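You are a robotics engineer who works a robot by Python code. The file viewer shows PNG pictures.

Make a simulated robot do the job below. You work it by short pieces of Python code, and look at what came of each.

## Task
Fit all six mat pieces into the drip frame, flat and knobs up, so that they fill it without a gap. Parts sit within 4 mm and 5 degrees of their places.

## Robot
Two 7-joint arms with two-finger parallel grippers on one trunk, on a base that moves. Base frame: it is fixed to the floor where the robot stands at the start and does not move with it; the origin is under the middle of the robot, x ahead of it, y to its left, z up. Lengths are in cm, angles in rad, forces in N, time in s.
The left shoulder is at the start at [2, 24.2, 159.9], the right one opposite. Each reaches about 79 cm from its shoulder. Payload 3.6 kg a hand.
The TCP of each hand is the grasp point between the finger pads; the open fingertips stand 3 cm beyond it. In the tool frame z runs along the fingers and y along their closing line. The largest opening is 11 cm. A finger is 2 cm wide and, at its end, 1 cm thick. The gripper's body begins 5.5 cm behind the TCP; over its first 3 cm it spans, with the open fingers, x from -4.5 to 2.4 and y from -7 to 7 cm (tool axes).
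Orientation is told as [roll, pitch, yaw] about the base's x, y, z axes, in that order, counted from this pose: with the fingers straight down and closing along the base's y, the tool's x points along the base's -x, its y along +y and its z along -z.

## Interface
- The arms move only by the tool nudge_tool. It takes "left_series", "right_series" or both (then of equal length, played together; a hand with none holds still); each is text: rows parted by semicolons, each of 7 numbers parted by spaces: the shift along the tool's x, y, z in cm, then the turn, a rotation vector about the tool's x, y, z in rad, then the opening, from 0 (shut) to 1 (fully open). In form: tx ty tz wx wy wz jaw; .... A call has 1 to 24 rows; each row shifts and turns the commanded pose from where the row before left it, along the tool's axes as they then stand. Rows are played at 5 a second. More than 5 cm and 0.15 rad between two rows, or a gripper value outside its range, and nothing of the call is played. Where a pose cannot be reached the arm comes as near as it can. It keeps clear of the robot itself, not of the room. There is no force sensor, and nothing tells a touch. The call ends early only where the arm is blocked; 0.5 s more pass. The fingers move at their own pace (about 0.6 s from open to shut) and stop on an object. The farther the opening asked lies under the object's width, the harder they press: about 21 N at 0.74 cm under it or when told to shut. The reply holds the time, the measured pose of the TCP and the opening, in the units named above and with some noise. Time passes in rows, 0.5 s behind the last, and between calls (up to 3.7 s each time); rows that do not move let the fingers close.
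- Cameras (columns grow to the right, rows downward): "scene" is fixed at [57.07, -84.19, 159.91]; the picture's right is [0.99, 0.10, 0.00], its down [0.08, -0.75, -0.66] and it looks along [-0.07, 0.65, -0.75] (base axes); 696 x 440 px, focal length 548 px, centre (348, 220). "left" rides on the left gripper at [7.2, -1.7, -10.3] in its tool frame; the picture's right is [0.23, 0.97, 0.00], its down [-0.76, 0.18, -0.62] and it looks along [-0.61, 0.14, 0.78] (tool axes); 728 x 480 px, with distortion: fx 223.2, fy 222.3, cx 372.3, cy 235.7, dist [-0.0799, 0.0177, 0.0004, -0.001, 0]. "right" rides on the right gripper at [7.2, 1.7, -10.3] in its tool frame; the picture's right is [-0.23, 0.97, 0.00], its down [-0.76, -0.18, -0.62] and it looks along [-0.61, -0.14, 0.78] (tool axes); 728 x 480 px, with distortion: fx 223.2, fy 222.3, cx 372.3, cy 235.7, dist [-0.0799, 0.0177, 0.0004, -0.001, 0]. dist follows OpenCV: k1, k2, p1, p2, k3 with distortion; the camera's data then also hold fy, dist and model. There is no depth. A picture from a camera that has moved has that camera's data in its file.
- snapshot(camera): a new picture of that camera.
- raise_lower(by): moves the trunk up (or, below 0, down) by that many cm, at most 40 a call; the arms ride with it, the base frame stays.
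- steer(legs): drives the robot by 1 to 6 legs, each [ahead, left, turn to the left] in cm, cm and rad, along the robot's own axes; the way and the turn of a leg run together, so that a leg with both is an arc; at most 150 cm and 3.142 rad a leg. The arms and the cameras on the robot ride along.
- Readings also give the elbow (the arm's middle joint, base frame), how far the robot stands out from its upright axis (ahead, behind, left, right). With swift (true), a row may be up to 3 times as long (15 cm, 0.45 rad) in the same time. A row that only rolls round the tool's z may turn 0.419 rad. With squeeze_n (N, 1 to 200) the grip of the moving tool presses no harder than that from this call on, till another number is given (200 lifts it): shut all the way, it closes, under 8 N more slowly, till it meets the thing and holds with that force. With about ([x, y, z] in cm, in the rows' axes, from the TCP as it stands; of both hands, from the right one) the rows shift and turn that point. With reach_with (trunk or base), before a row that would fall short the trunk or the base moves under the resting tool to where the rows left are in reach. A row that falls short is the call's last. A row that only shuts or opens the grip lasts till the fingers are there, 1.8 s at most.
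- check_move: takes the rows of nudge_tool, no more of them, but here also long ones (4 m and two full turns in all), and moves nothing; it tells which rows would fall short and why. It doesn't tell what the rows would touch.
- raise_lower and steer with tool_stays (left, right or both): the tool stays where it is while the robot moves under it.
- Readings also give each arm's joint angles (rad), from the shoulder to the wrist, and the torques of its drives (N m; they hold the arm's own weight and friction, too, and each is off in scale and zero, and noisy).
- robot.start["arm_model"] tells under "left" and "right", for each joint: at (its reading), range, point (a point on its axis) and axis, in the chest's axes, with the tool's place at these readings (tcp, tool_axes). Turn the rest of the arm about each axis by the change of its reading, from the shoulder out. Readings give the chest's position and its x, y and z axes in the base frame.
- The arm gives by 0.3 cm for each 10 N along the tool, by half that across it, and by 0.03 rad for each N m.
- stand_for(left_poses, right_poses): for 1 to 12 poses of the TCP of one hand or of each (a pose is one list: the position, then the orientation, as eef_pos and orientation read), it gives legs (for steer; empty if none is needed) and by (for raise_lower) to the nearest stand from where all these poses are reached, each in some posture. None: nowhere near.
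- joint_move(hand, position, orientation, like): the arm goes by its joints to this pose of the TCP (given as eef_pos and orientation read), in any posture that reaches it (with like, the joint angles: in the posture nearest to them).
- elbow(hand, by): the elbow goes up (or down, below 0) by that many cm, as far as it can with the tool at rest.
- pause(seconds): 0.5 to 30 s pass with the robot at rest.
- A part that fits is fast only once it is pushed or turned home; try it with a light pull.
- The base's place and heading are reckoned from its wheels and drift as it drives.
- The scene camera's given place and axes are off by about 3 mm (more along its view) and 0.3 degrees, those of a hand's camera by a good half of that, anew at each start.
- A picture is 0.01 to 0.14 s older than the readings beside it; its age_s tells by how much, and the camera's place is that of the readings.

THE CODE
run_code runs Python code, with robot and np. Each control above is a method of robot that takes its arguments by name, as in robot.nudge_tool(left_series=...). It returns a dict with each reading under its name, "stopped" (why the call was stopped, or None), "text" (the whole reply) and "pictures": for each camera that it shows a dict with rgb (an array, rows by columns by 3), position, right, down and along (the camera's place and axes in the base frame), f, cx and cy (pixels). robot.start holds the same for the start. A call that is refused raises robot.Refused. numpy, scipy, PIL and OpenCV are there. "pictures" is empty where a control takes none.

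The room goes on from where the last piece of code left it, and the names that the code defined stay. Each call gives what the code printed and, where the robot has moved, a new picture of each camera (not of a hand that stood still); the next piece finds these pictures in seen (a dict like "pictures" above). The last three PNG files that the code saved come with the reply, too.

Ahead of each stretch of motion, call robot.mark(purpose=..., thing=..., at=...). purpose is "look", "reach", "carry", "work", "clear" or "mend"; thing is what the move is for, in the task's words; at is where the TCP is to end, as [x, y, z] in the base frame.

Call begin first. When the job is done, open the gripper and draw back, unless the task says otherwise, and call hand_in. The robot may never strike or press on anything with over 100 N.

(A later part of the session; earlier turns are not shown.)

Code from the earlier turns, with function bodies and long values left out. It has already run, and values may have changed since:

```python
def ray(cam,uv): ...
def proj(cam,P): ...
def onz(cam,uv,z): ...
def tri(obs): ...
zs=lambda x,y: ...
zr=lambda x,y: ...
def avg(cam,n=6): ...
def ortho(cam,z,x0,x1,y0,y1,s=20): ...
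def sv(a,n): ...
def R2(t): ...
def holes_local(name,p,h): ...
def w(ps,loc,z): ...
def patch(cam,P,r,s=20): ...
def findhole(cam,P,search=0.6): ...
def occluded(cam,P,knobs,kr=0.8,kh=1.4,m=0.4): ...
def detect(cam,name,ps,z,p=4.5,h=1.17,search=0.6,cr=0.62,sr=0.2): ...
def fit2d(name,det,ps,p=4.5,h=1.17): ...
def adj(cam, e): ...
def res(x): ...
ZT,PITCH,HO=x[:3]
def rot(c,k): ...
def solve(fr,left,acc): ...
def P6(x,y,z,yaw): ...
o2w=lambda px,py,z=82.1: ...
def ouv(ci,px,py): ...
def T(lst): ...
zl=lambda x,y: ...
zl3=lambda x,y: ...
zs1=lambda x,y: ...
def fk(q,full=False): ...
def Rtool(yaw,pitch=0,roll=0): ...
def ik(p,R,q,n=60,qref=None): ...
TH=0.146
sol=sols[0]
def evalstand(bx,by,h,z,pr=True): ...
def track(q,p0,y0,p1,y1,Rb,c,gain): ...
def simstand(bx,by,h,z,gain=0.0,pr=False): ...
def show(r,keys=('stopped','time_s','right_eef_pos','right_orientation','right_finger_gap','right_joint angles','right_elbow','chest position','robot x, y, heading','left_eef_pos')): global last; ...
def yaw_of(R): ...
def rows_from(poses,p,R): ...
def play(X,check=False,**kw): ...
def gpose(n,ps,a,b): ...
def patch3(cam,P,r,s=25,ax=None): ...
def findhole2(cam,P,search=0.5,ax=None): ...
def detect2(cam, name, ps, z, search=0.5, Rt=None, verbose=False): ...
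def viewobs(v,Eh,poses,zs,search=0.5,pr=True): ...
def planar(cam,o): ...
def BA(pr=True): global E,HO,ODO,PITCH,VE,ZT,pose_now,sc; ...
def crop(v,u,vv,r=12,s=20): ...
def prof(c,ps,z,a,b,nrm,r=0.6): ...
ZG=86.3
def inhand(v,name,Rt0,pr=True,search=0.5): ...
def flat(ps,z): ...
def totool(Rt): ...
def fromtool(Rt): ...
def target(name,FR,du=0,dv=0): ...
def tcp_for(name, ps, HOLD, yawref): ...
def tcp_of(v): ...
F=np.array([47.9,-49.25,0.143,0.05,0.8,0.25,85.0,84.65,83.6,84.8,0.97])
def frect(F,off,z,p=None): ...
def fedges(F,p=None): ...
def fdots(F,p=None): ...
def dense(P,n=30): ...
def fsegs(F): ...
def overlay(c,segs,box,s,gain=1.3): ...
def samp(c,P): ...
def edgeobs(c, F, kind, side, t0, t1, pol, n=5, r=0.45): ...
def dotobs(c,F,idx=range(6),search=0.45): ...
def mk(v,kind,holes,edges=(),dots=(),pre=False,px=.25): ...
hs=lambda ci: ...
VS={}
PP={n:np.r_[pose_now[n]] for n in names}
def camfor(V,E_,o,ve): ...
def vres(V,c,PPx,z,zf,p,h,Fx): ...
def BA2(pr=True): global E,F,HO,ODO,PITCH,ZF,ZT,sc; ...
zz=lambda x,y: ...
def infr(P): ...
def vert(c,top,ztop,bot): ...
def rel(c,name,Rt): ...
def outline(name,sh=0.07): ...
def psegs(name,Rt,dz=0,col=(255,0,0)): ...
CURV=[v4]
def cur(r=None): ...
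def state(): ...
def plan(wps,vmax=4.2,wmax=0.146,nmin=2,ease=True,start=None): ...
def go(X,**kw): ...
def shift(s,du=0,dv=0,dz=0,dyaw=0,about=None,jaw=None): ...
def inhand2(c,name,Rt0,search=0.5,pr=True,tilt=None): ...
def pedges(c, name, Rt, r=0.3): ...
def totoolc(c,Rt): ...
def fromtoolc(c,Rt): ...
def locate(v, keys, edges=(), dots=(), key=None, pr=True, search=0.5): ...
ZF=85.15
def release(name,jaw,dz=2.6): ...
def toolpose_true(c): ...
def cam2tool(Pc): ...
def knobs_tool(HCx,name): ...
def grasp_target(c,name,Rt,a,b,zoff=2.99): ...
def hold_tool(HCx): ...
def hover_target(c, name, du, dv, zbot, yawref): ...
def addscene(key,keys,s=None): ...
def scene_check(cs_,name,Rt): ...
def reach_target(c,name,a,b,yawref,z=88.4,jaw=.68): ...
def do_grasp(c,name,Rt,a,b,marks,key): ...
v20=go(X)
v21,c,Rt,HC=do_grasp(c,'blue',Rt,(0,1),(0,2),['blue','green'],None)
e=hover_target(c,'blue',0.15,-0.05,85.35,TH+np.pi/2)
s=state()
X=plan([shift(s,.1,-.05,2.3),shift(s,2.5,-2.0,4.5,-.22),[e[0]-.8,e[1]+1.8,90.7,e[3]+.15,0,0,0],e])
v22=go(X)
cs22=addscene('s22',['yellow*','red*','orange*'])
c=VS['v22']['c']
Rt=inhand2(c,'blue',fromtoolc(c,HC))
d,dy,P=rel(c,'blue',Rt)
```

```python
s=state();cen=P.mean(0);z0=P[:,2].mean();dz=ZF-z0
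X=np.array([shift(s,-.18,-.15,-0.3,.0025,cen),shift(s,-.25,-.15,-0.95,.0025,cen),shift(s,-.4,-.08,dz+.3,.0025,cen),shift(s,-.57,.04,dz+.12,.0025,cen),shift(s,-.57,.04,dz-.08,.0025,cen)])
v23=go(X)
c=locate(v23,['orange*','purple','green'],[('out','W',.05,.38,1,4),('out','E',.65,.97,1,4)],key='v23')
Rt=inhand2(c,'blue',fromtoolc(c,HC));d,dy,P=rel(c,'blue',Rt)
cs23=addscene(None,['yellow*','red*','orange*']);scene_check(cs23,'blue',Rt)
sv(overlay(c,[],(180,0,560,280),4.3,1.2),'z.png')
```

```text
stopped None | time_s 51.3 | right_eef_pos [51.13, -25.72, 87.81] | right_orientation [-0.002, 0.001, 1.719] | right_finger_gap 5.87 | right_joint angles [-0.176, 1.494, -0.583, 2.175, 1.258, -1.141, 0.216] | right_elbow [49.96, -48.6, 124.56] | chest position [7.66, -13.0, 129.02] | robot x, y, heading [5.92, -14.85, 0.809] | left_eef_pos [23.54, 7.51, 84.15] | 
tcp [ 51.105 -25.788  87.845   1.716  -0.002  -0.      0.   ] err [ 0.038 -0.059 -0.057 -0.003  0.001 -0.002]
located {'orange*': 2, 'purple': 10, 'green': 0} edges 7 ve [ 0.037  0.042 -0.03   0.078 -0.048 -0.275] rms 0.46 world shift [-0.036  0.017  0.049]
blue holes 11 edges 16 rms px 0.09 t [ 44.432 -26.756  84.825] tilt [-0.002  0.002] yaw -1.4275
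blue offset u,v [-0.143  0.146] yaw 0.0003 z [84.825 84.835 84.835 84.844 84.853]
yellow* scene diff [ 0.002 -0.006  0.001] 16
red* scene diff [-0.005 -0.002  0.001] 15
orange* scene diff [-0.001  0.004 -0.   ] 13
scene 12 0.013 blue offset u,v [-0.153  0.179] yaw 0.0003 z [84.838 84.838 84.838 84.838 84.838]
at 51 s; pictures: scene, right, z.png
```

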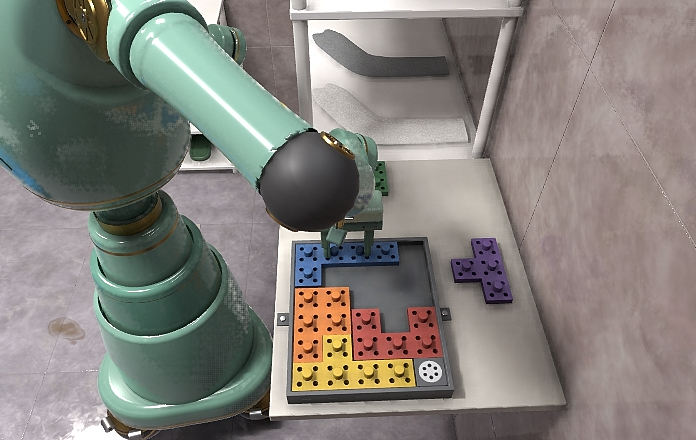

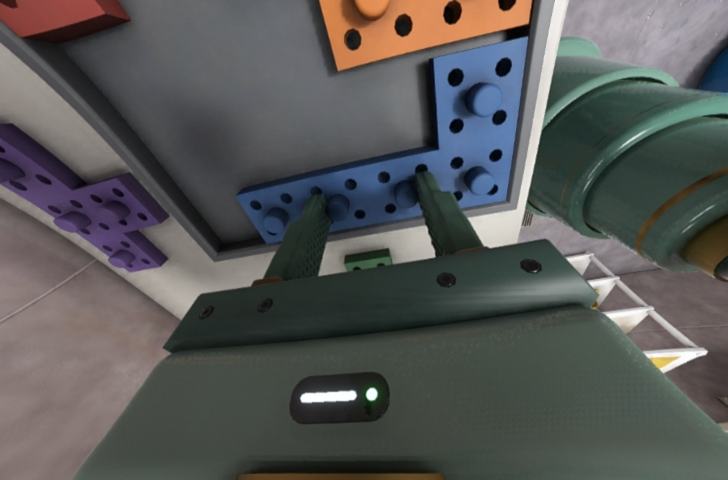

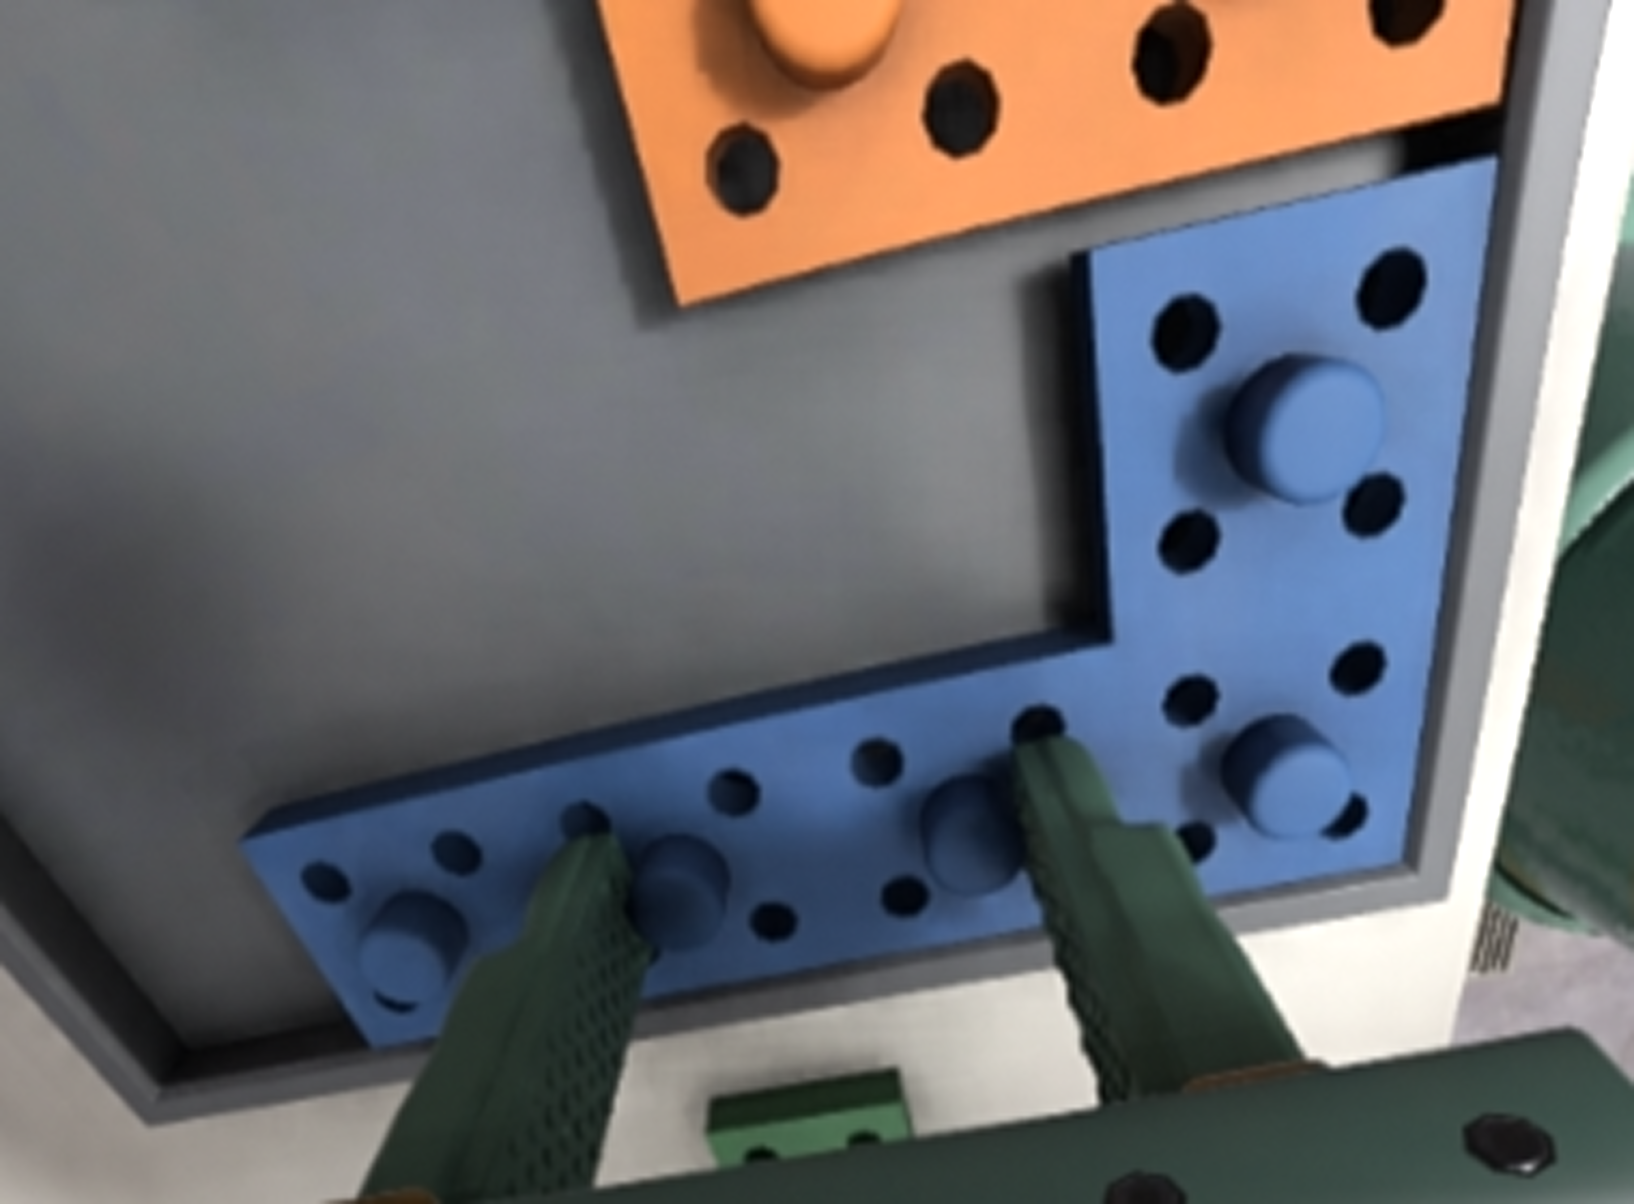

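```python
PP['blue*']=target('blue',F,-0.148,0.16)
s=state()
def pl(name,a,b,z): 
    k,of=sol[name];m=(np.array(a)+b)/2;return w(F[:3],(np.array(rot(m,k))+of)*PITCH,z)[0]
gg=gpose('green',PP['green'],(0,2),(1,2));gp=pl('green',(0,2),(1,2),87.9);pg=gpose('purple',PP['purple'],(-1,1),(0,1));pp=pl('purple',(-1,1),(0,1),87.9)
h=np.pi/2;t0=F[2]
seq=[[*s[:2],90.5,t0+h],[*gg,88.4,t0+h],[*gg,86.3,t0+h],[*gg,91,t0+h],[*(gg+gp[:2])/2,91,t0],[*gp[:2],90,t0-h],[*gp,t0-h],[*gp[:2],90.5,t0-h],[*pg,88.4,t0-h],[*pg,86.3,t0-h],[*pg,91,t0-h],[*pp[:2],90,t0],[*pp,t0]]
play(np.array([[*q,0,0,.68] for q in seq]),check=True);print(gg,gp,pg,pp)
```

```text
13 rows every row is in reach
[52.791 -7.039] [ 61.432 -33.53   87.9  ] [ 74.12  -25.464] [ 54.445 -32.267  87.9  ]
at 51 s; pictures: scene
```

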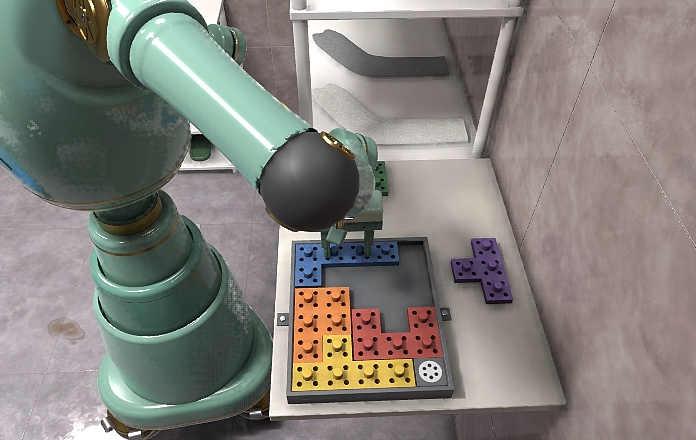

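```python
v24=release('blue',0.64)
c=locate(v24,['orange*','blue*','purple','green'],key='v24')
e=reach_target(c,'green',(0,2),(1,2),TH+np.pi/2);s=state();print(e)
robot.mark(purpose='reach',thing='green mat piece',at=[e[0],e[1],ZG])
X=plan([[e[0]-.3,e[1]-4.5,90.2,e[3],0,0,.68],e],vmax=4)
v25=go(X)
c=locate(v25,['green','blue*'],key='v25')
Rt=inhand2(c,'green',flat(PP['green'],ZT),tilt=.002);print(knobs_tool(totoolc(c,Rt),'green'))
cs25=addscene('s25',['yellow*','red*','orange*'])
```

```text
stopped stopped in row 1 (right hand): the arm was blocked; the commanded pose is now the measured one | time_s 52.1 | right_eef_pos [50.86, -25.87, 87.91] | right_orientation [-0.002, 0.001, 1.719] | right_finger_gap 7.08 | right_joint angles [-0.18, 1.497, -0.585, 2.178, 1.255, -1.138, 0.22] | right_elbow [49.77, -48.69, 124.19] | chest position [7.63, -12.98, 129.0] | robot x, y, heading [5.91, -14.85, 0.809] | left_eef_pos [23.51, 7.54, 84.15] | 
time_s: 52.1
left_eef_pos: [23.51, 7.54, 84.15]
left_orientation: [-0.001, 0.002, 0.81]
left_finger_gap: 11.03
left_joint angles: [0.051, -0.056, -0.689, 1.836, 0.824, -2.36, 1.555]
left_joint torques: [4.72, -4.01, -0.44, 4.28, 0.05, 0.01, -0.01]
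left_elbow: [-4.81, 4.25, 97.9]
right_eef_pos: [50.86, -25.87, 87.91]
right_orientation: [-0.002, 0.001, 1.719]
right_finger_gap: 7.08
right_joint angles: [-0.18, 1.497, -0.585, 2.178, 1.255, -1.138, 0.22]
right_joint torques: [3.04, 10.32, 3.23, 3.27, -0.01, -0.29, 0.17]
right_elbow: [49.77, -48.69, 124.19]
right joints allow a turn about the tool's z of: [2.793, -3.142]
trunk travel left (down, up): [-40.4, 35.9]
robot x, y, heading: [5.91, -14.85, 0.809]
stands out: [33.4, 30.3, 30.3, 62.0]
chest position: [7.63, -12.98, 129.0]
chest axes: [[0.6893, 0.721, -0.0706], [-0.7228, 0.691, 0.0002], [0.0489, 0.0509, 0.9975]]
stopped in row 1 (right hand): the arm was blocked; the commanded pose is now the measured one
tcp [ 50.958 -25.824  87.953   1.718  -0.001   0.001   0.64 ] err [-0.147 -0.036 -2.492  0.001  0.001  0.001]
located {'orange*': 2, 'blue*': 11, 'purple': 9, 'green': 0} edges 0 ve [ 0.047 -0.001  0.042  0.028 -0.016 -0.011] rms 0.56 world shift [-0.045  0.029 -0.033]
[52.834 -7.065 88.435  1.715  0.     0.     0.68 ]
stopped None | time_s 53.9 | right_eef_pos [53.02, -6.95, 88.24] | right_orientation [0.0, 0.002, 1.721] | right_finger_gap 7.46 | right_joint angles [0.456, 0.822, -0.738, 1.869, 1.484, -1.936, 0.429] | right_elbow [49.17, -35.38, 108.96] | chest position [7.64, -12.98, 129.01] | robot x, y, heading [5.92, -14.85, 0.809] | left_eef_pos [23.52, 7.53, 84.15] | 
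tcp [52.946 -6.807 88.299  1.719  0.     0.001  0.68 ] err [ 0.112  0.258 -0.136  0.003  0.     0.001]
located {'green': 13, 'blue*': 0} edges 0 ve [ 0.004 -0.087 -0.121 -0.132  0.132 -0.225] rms 0.85 world shift [-0.016 -0.143  0.04 ]
green holes 13 edges 21 rms px 0.2 t [ 51.859 -16.251  83.304] tilt [0.    0.003] yaw 0.1441
[[ 9.05   2.445  5.046]
 [ 4.559  2.416  5.055]
 [ 0.068  2.387  5.065]
 [ 0.097 -2.104  5.071]
 [-4.394 -2.133  5.081]]
yellow* scene diff [ 0.002 -0.006  0.   ] 16
red* scene diff [-0.006 -0.004  0.001] 15
orange* scene diff [-0.001  0.003 -0.   ] 13
at 54 s; pictures: scene, right
```

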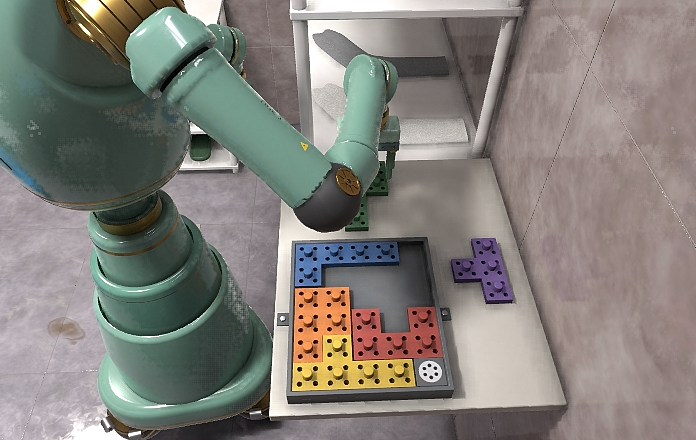

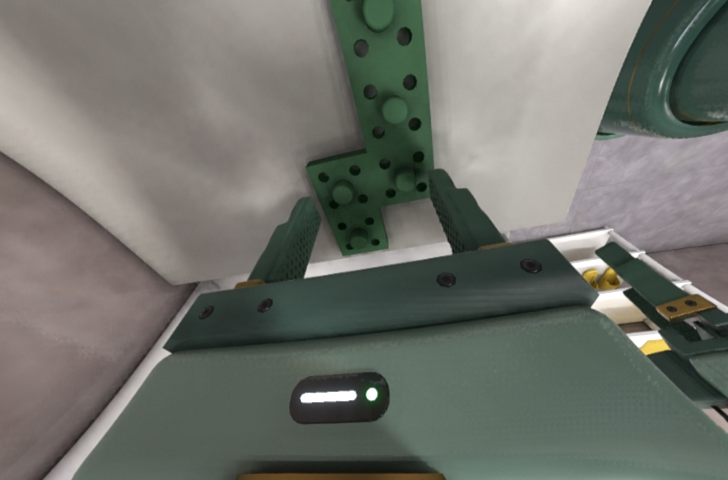

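```python
print(X)
cs25=addscene('s25',['yellow*','red*','orange*','blue*'])
print([(e_[1],e_[3]) for e_ in edgeobs(cs25,F,'out','N',.05,.95,1)+edgeobs(cs25,F,'out','S',.05,.95,-1)+edgeobs(cs25,F,'out','W',.6,.95,1,3)])
sv(overlay(cs25,[],(275,228,465,410),8,1.1),'z.png')
def go(X,**kw):
    r=play(X,**kw);v=avg('right',4);CURV[0]=v;s=state();print('tcp',s,'err',(s-X[-1])[:6])
    if r['stopped']: raise RuntimeError('stopped: '+r['stopped'])
    return v
```

```text
[[ 51.25  -23.682  88.797   1.717  -0.001   0.001   0.65 ]
 [ 51.712 -19.956  89.721   1.716  -0.      0.      0.664]
 [ 52.125 -16.132  90.121   1.716  -0.      0.      0.675]
 [ 52.476 -12.279  90.2     1.715  -0.      0.      0.68 ]
 [ 52.745  -8.591  89.27    1.715   0.      0.      0.68 ]
 [ 52.834  -7.065  88.435   1.715   0.      0.      0.68 ]]
yellow* scene diff [ 0.002 -0.006  0.   ] 16
red* scene diff [-0.006 -0.004  0.001] 15
orange* scene diff [-0.001  0.003 -0.   ] 13
blue* scene diff [ 0.002 -0.009  0.   ] 14
[('N', np.float64(0.04)), ('N', np.float64(0.04)), ('N', np.float64(0.03)), ('N', np.float64(0.03)), ('N', np.float64(0.05)), ('S', np.float64(-0.06)), ('S', np.float64(-0.06)), ('S', np.float64(-0.07)), ('S', np.float64(-0.08)), ('S', np.float64(-0.07)), ('W', np.float64(0.03)), ('W', np.float64(0.02)), ('W', np.float64(0.02))]
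at 54 s; pictures: z.png
```

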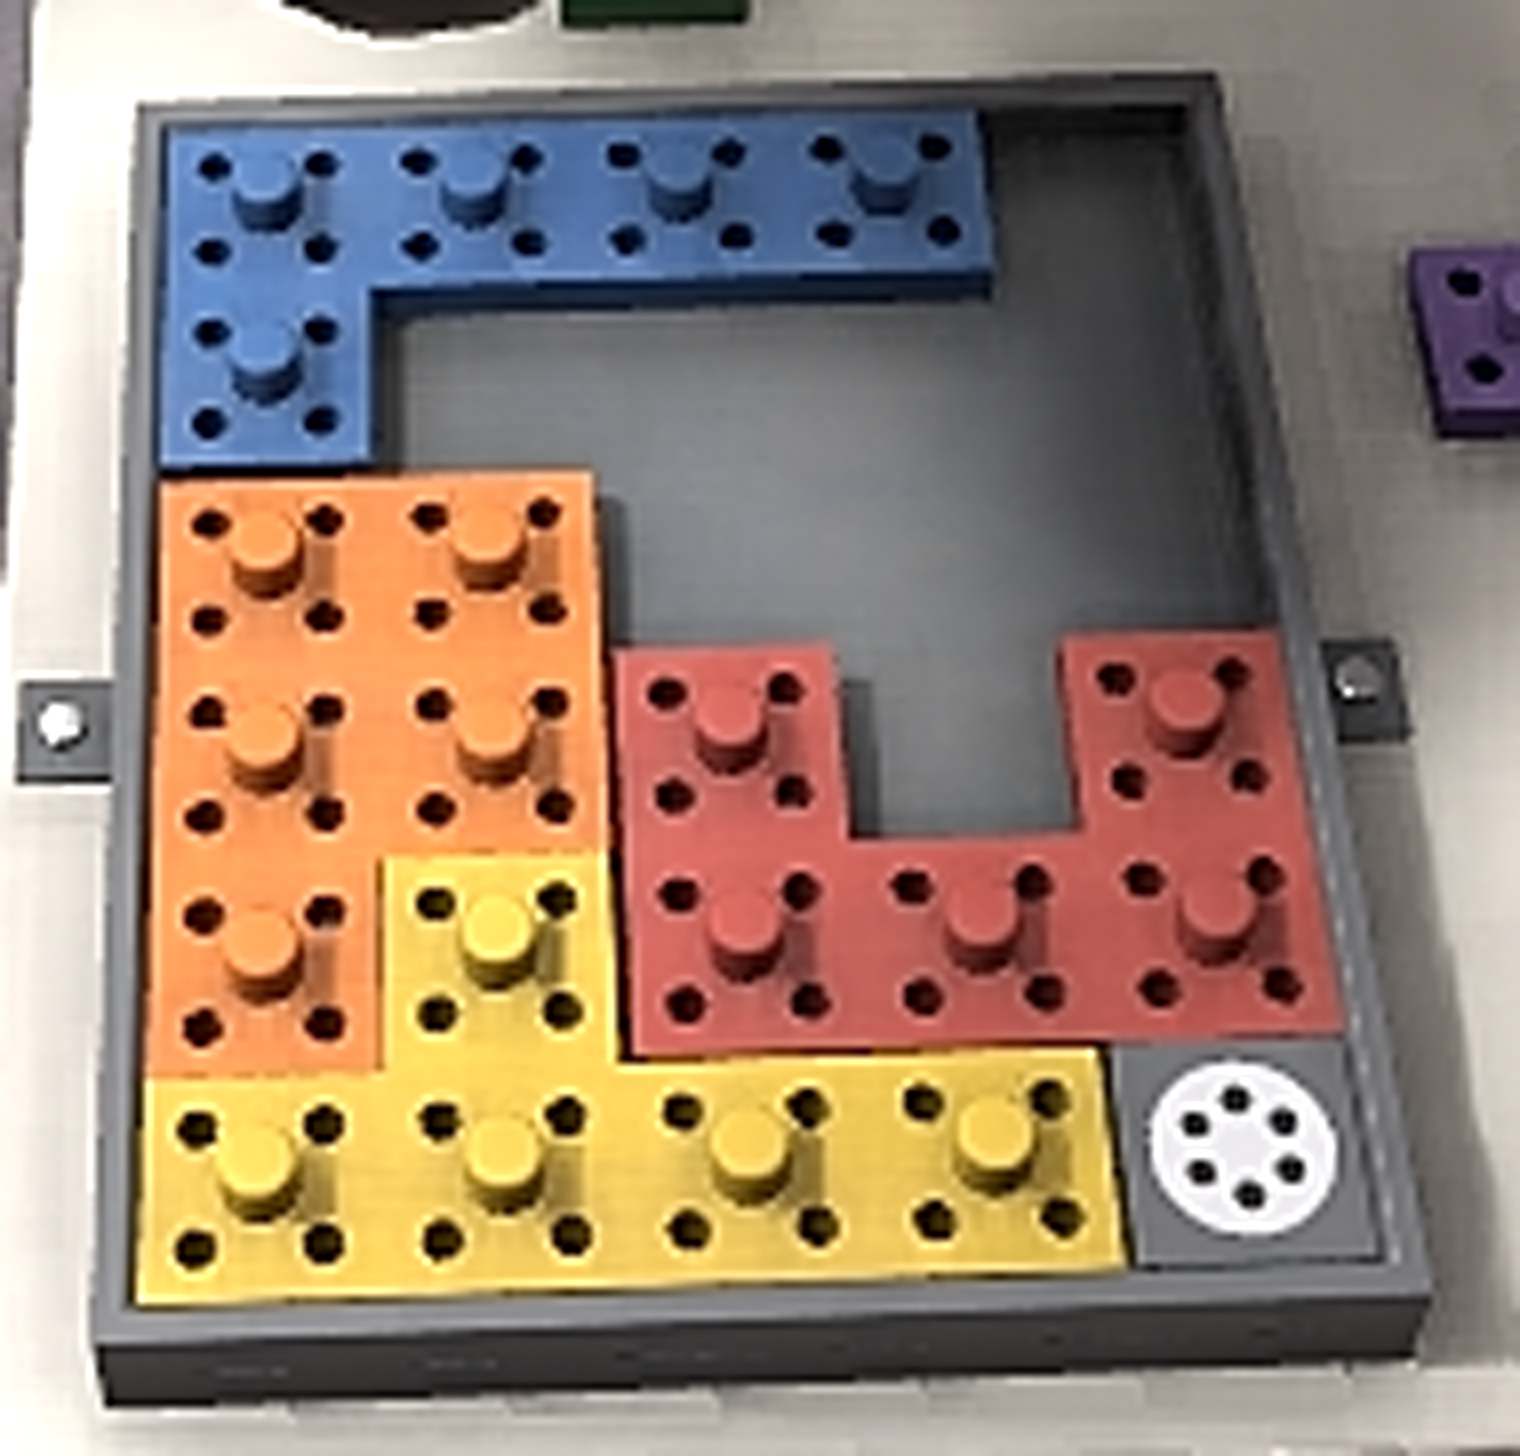

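```python
v26,c,Rt,HC=do_grasp(c,'green',Rt,(0,2),(1,2),['green'],None)
e=hover_target(c,'green',0.06,0.0,85.2,TH-np.pi/2);s=state();print(e)
X=plan([shift(s,0,-.05,2.3),shift(s,.5,-2.4,4.5,-.22),[e[0]-.35,e[1]+1.3,90.7,e[3]+.14,0,0,0],e]);print(X[[0,1,2,-4,-3,-2,-1]]);play(X,check=True)
```

```text
move [-0.158 -0.109 -2.048 -0.006  0.    -0.     0.   ]
stopped None | time_s 55.6 | right_eef_pos [52.67, -6.96, 86.27] | right_orientation [-0.001, 0.001, 1.71] | right_finger_gap 5.86 | right_joint angles [0.424, 0.801, -0.744, 1.831, 1.417, -1.874, 0.389] | right_elbow [48.47, -35.45, 107.79] | chest position [7.63, -12.98, 129.01] | robot x, y, heading [5.92, -14.85, 0.809] | left_eef_pos [23.51, 7.54, 84.15] | 
tcp [52.606 -7.082 86.356  1.71   0.001  0.     0.   ] err [-0.182 -0.166  0.105 -0.002  0.001 -0.001]
located {'green': 13} edges 0 ve [-0.178 -0.063  0.014 -0.203  0.004 -0.265] rms 1.05 world shift [ 0.174 -0.056 -0.05 ]
green holes 13 edges 16 rms px 0.29 t [ 51.861 -16.248  83.355] tilt [0.001 0.007] yaw 0.1441
[[ 8.913  2.201  2.952]
 [ 4.422  2.213  2.99 ]
 [-0.069  2.225  3.028]
 [-0.081 -2.266  3.04 ]
 [-4.572 -2.254  3.078]]
[ 61.325 -33.408  89.423  -1.433   0.      0.      0.   ]
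[[ 52.616  -7.144  88.774   1.71    0.001   0.      0.   ]
 [ 53.139  -8.558  90.574   1.575   0.001   0.      0.   ]
 [ 53.624  -9.901  90.856   1.435   0.001   0.      0.   ]
 [ 60.456 -30.342  90.73   -1.089   0.      0.      0.   ]
 [ 60.813 -31.551  90.71   -1.229   0.      0.      0.   ]
 [ 61.168 -32.815  90.147  -1.37    0.      0.      0.   ]
 [ 61.325 -33.408  89.423  -1.433   0.      0.      0.   ]]
24 rows every row is in reach
at 56 s; pictures: scene, right
```

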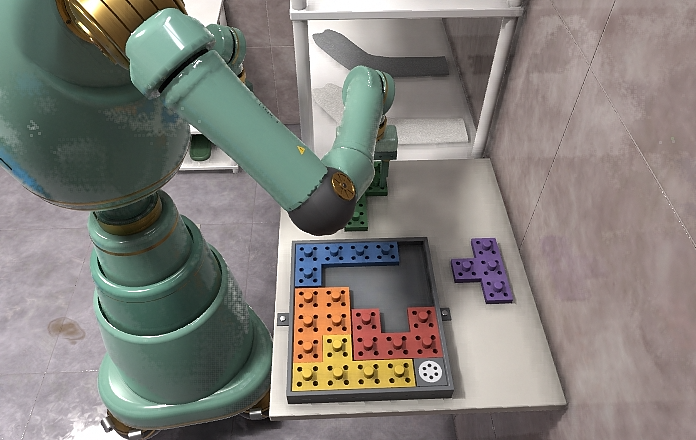

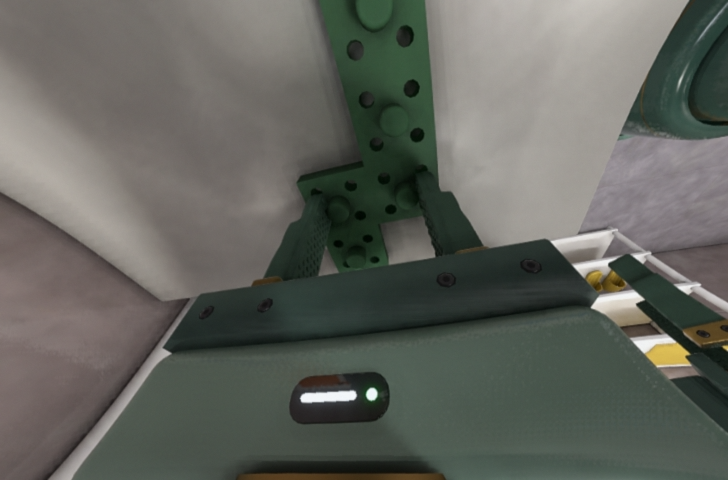

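```python
X[-1,2]+=0.15;X[-2,2]+=0.15
robot.mark(purpose='carry',thing='green mat piece',at=[e[0],e[1],87.9])
v27=go(X)
c=locate(v27,['red*','orange*','blue*','yellow*','purple'],key='v27')
Rt=inhand2(c,'green',fromtoolc(c,HC),tilt=.006);d,dy,P=rel(c,'green',Rt);rel(c,'green',fromtoolc(c,HC))
cs27=addscene(None,['yellow*','red*','orange*','blue*']);scene_check(cs27,'green',Rt)
sv(overlay(c,fsegs(F)+psegs('green',Rt)+sum([psegs(n,flat(PP[n+'*'],ZF),0,(0,0,255)) for n in ('red','orange','blue')],[]),(0,0,728,310),2.4,1.1),'z.png')
```

```text
stopped None | time_s 60.9 | right_eef_pos [61.41, -33.55, 89.45] | right_orientation [0.0, 0.002, -1.429] | right_finger_gap 5.86 | right_joint angles [-0.194, 1.737, -0.651, 1.848, 1.665, -0.749, 2.723] | right_elbow [51.23, -47.47, 131.48] | chest position [7.65, -12.99, 128.99] | robot x, y, heading [5.92, -14.85, 0.809] | left_eef_pos [23.52, 7.53, 84.15] | 
tcp [ 61.459 -33.478  89.565  -1.431   0.001   0.003   0.   ] err [ 0.134 -0.07  -0.008  0.001  0.001  0.003]
located {'red*': 0, 'orange*': 11, 'blue*': 15, 'yellow*': 0, 'purple': 6} edges 0 ve [-0.005 -0.001  0.068 -0.002 -0.212 -0.013] rms 0.54 world shift [-0.009 -0.041 -0.054]
green holes 13 edges 19 rms px 0.38 t [ 62.372 -24.359  86.525] tilt [ 0.002 -0.007] yaw -3.0013
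green offset u,v [-0.029 -0.034] yaw -0.0027 z [86.525 86.49  86.456 86.459 86.425]
green offset u,v [-0.025 -0.051] yaw -0.0019 z [86.589 86.535 86.481 86.472 86.418]
yellow* scene diff [ 0.001 -0.006  0.001] 16
red* scene diff [-0.01   0.001  0.001] 13
orange* scene diff [ 0.001  0.003 -0.   ] 13
blue* scene diff [ 0.002 -0.01   0.   ] 11
scene 6 0.013 green offset u,v [-0.024 -0.017] yaw -0.0022 z [86.471 86.471 86.471 86.471 86.471]
at 61 s; pictures: scene, right, z.png
```

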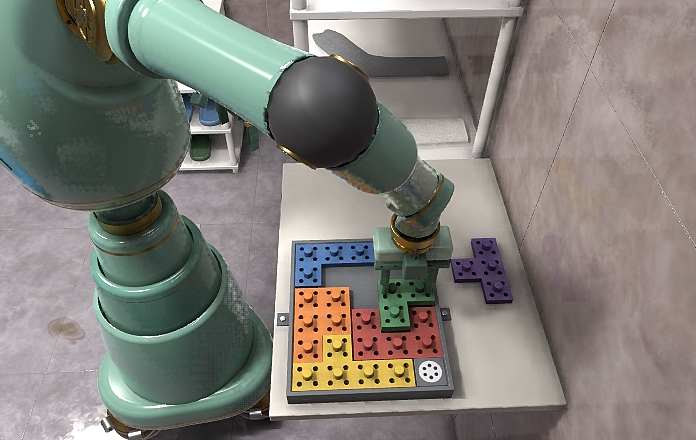

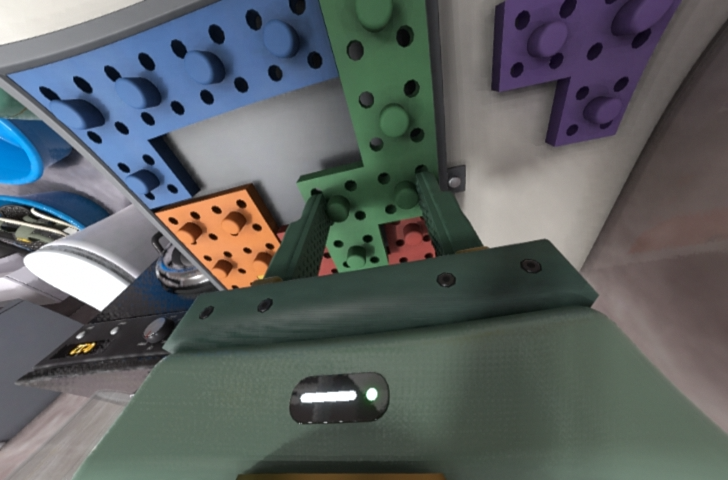

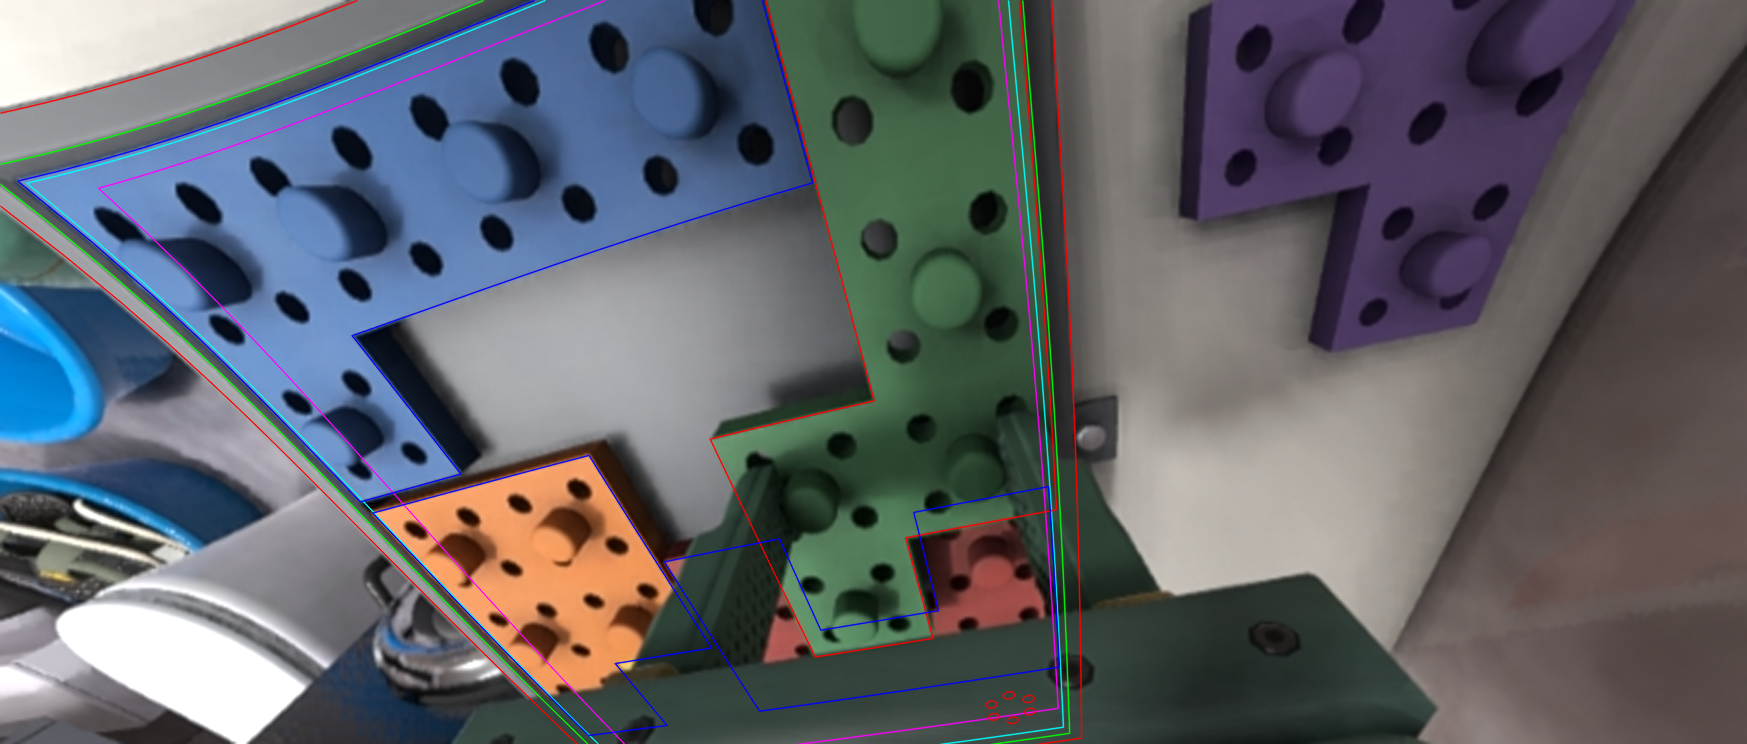

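```python
s=state();cen=P.mean(0);z0=P[:,2].mean()
v28=go(np.array([shift(s,.11,.03,-0.25,.002,cen)]))
c=locate(v28,['orange*','blue*','purple'],key='v28')
Rt=inhand2(c,'green',fromtoolc(c,HC),tilt=.006);d,dy,P=rel(c,'green',Rt)
cs28=addscene(None,['red*']);scene_check(cs28,'green',Rt)
```

```text
stopped None | time_s 61.6 | right_eef_pos [61.46, -33.43, 89.35] | right_orientation [0.0, 0.002, -1.428] | right_finger_gap 5.86 | right_joint angles [-0.194, 1.728, -0.646, 1.841, 1.663, -0.757, 2.721] | right_elbow [51.16, -47.56, 131.34] | chest position [7.65, -12.99, 128.99] | robot x, y, heading [5.92, -14.85, 0.809] | left_eef_pos [23.52, 7.53, 84.15] | 
tcp [ 61.522 -33.35   89.311  -1.429  -0.001   0.002   0.   ] err [-0.046  0.084 -0.004 -0.    -0.002 -0.002]
located {'orange*': 11, 'blue*': 14, 'purple': 6} edges 0 ve [ 0.009  0.17   0.084  0.096 -0.027  0.105] rms 0.58 world shift [-0.007 -0.185  0.04 ]
green holes 13 edges 20 rms px 0.36 t [ 62.438 -24.368  86.357] tilt [ 0.001 -0.007] yaw -2.9989
green offset u,v [ 0.053 -0.057] yaw -0.0002 z [86.357 86.328 86.299 86.297 86.268]
red* scene diff [-0.01   0.001  0.001] 13
scene 3 0.014 green offset u,v [ 0.067 -0.081] yaw -0.0029 z [86.31 86.31 86.31 86.31 86.31]
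at 62 s; pictures: scene
```

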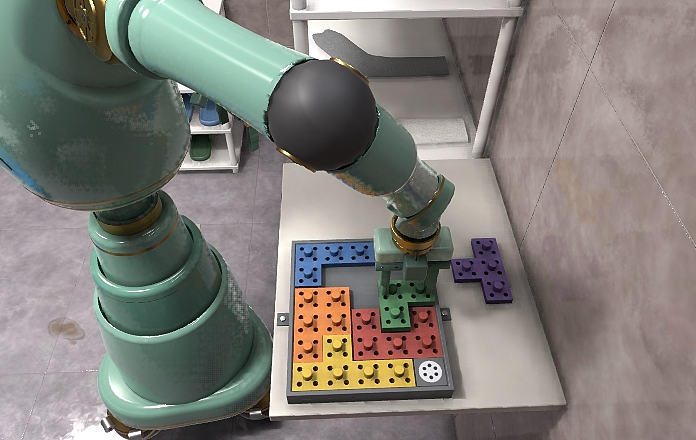

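```python
s=state();cen=P.mean(0);z0=P[:,2].mean();dz=ZF-z0
v29=go(np.array([shift(s,.01,.06,-0.45),shift(s,.01,.06,-0.95),shift(s,.01,0.02,dz-.05)]))
c=locate(v29,['orange*','blue*','purple','red*'],key='v29')
Rt=inhand2(c,'green',fromtoolc(c,HC),tilt=.006);d,dy,P=rel(c,'green',Rt);print(totoolc(c,Rt)[1]-HC[1])
cs29=addscene(None,['red*','blue*']);scene_check(cs29,'green',Rt)
sv(overlay(c,[],(180,0,560,280),4.3,1.2),'z.png')
```

```text
stopped None | time_s 62.5 | right_eef_pos [61.58, -33.38, 87.84] | right_orientation [0.0, 0.002, -1.429] | right_finger_gap 5.86 | right_joint angles [-0.199, 1.665, -0.627, 1.806, 1.628, -0.789, 2.73] | right_elbow [50.89, -47.83, 129.32] | chest position [7.6, -12.98, 128.97] | robot x, y, heading [5.92, -14.85, 0.809] | left_eef_pos [23.5, 7.52, 84.16] | 
tcp [ 61.59  -33.547  87.868  -1.429   0.001   0.002   0.   ] err [ 0.061 -0.219  0.055 -0.     0.002 -0.   ]
located {'orange*': 11, 'blue*': 13, 'purple': 5, 'red*': 1} edges 0 ve [-0.047 -0.02  -0.077  0.113 -0.191  0.063] rms 0.55 world shift [-0.041  0.067  0.047]
green holes 14 edges 14 rms px 0.35 t [ 62.453 -24.306  84.908] tilt [ 0.004 -0.008] yaw -2.9993
green offset u,v [0.075 0.003] yaw -0.0006 z [84.908 84.872 84.835 84.848 84.811]
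[-0.011 -0.06   0.045]
red* scene diff [-0.009 -0.002  0.001] 15
blue* scene diff [ 0.002 -0.01   0.   ] 11
scene 5 0.009 green offset u,v [0.086 0.006] yaw -0.002 z [84.855 84.855 84.855 84.855 84.855]
at 63 s; pictures: scene, right, z.png
```

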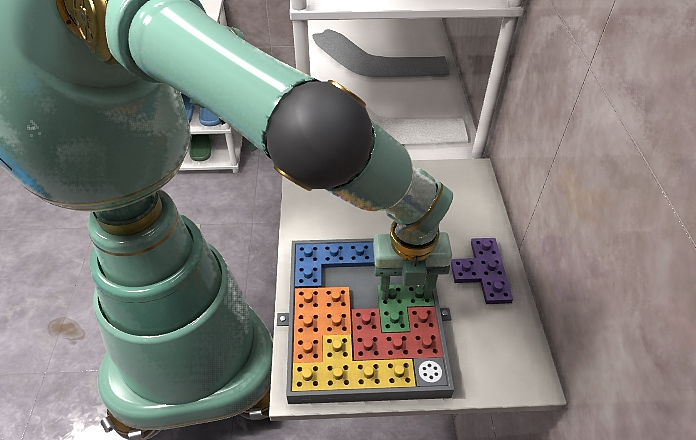

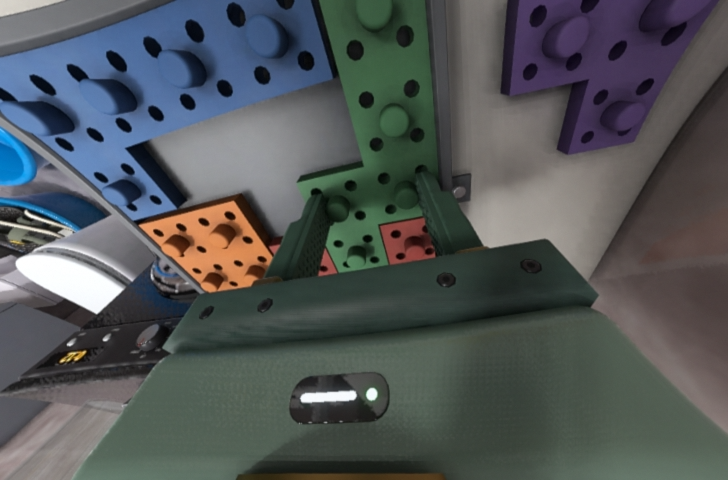

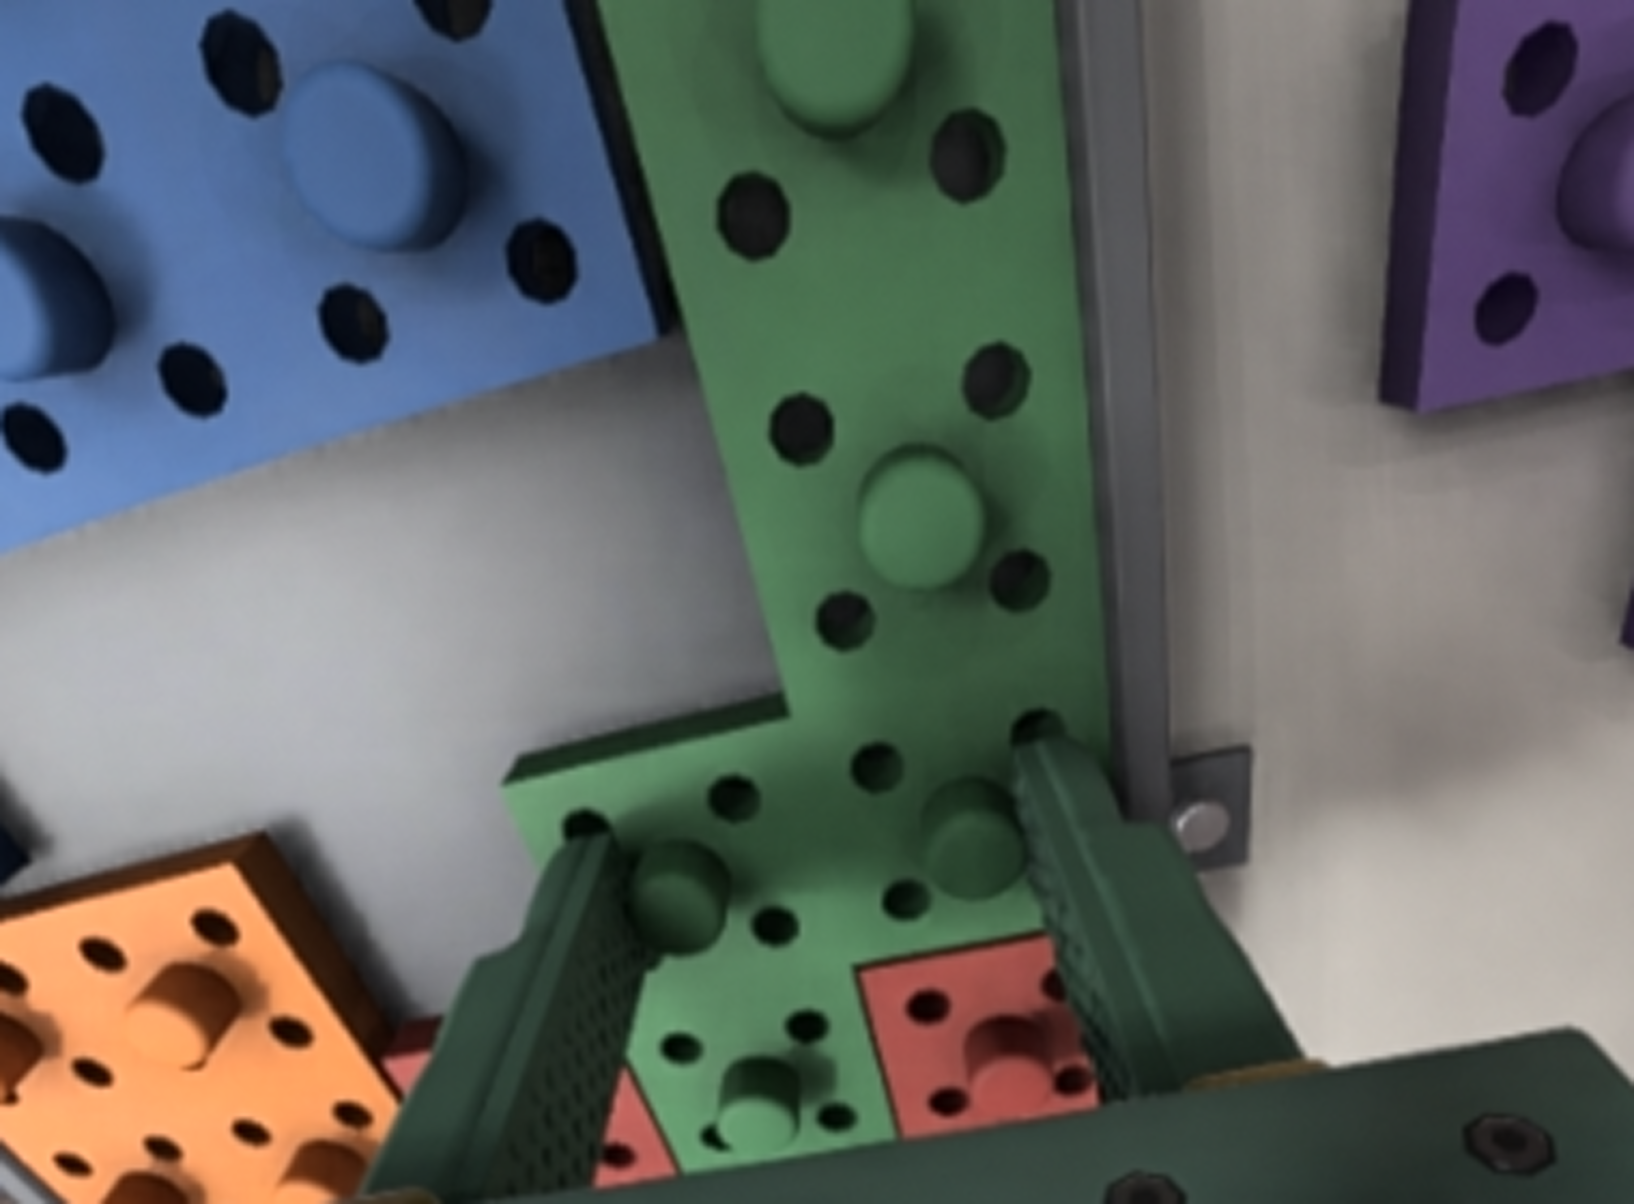

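```python
PP['green*']=target('green',F,0.08,0.003)
v30=release('green',0.61)
c=locate(v30,['orange*','blue*','green*','red*','purple'],key='v30')
e=reach_target(c,'purple',(-1,1),(0,1),TH-np.pi/2);s=state();print(e)
X=plan([[e[0]-4,e[1]-2.5,90.2,e[3],0,0,.68],e],vmax=3.8);play(X,check=True)
robot.mark(purpose='reach',thing='purple mat piece',at=[e[0],e[1],ZG])
v31=go(X)
c=locate(v31,['purple','green*','blue*','red*'],key='v31')
Rt=inhand2(c,'purple',flat(PP['purple'],ZT),tilt=.002);print(knobs_tool(totoolc(c,Rt),'purple'))
cs31=addscene('s31',['yellow*','red*','orange*','blue*','green*'])
```

```text
stopped None | time_s 63.8 | right_eef_pos [61.63, -33.21, 90.28] | right_orientation [0.0, 0.002, -1.429] | right_finger_gap 6.64 | right_joint angles [-0.185, 1.768, -0.656, 1.864, 1.691, -0.744, 2.716] | right_elbow [50.92, -47.09, 132.79] | chest position [7.63, -12.97, 128.97] | robot x, y, heading [5.92, -14.85, 0.809] | left_eef_pos [23.52, 7.53, 84.15] | 
tcp [ 61.694 -33.439  90.396  -1.431   0.001   0.      0.61 ] err [ 0.104  0.109 -0.072 -0.001  0.    -0.001]
located {'orange*': 11, 'blue*': 14, 'green*': 15, 'red*': 8, 'purple': 7} edges 0 ve [-0.065  0.003 -0.064  0.182 -0.121 -0.038] rms 0.6 world shift [-0.061  0.043  0.052]
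[ 74.195 -25.526  88.361  -1.424   0.      0.      0.68 ]
5 rows every row is in reach
stopped None | time_s 65.4 | right_eef_pos [74.0, -25.43, 88.22] | right_orientation [0.003, 0.003, -1.42] | right_finger_gap 7.46 | right_joint angles [0.384, 1.082, -0.438, 1.234, 1.632, -1.607, 2.599] | right_elbow [51.09, -41.56, 114.98] | chest position [7.63, -12.96, 128.97] | robot x, y, heading [5.92, -14.85, 0.809] | left_eef_pos [23.51, 7.54, 84.15] | 
tcp [ 74.026 -25.682  88.296  -1.419   0.002   0.001   0.68 ] err [-0.169 -0.156 -0.064  0.004  0.002  0.001]
located {'purple': 12, 'green*': 9, 'blue*': 13, 'red*': 0} edges 0 ve [ 0.051 -0.009 -0.077  0.025 -0.121  0.086] rms 0.7 world shift [0.055 0.051 0.055]
purple holes 12 edges 19 rms px 0.35 t [ 76.988 -29.581  83.269] tilt [-0.001 -0.001] yaw 0.1443
[[-4.355  2.29   5.075]
 [ 0.136  2.316  5.081]
 [ 4.627  2.342  5.088]
 [ 0.162 -2.175  5.078]]
yellow* scene diff [ 0.001 -0.006  0.001] 16
red* scene diff [-0.007 -0.001  0.001] 15
orange* scene diff [-0.     0.003 -0.   ] 13
blue* scene diff [ 0.005 -0.009  0.   ] 14
green* scene diff [ 0.007 -0.007 -0.001] 15
at 65 s; pictures: scene, right
```

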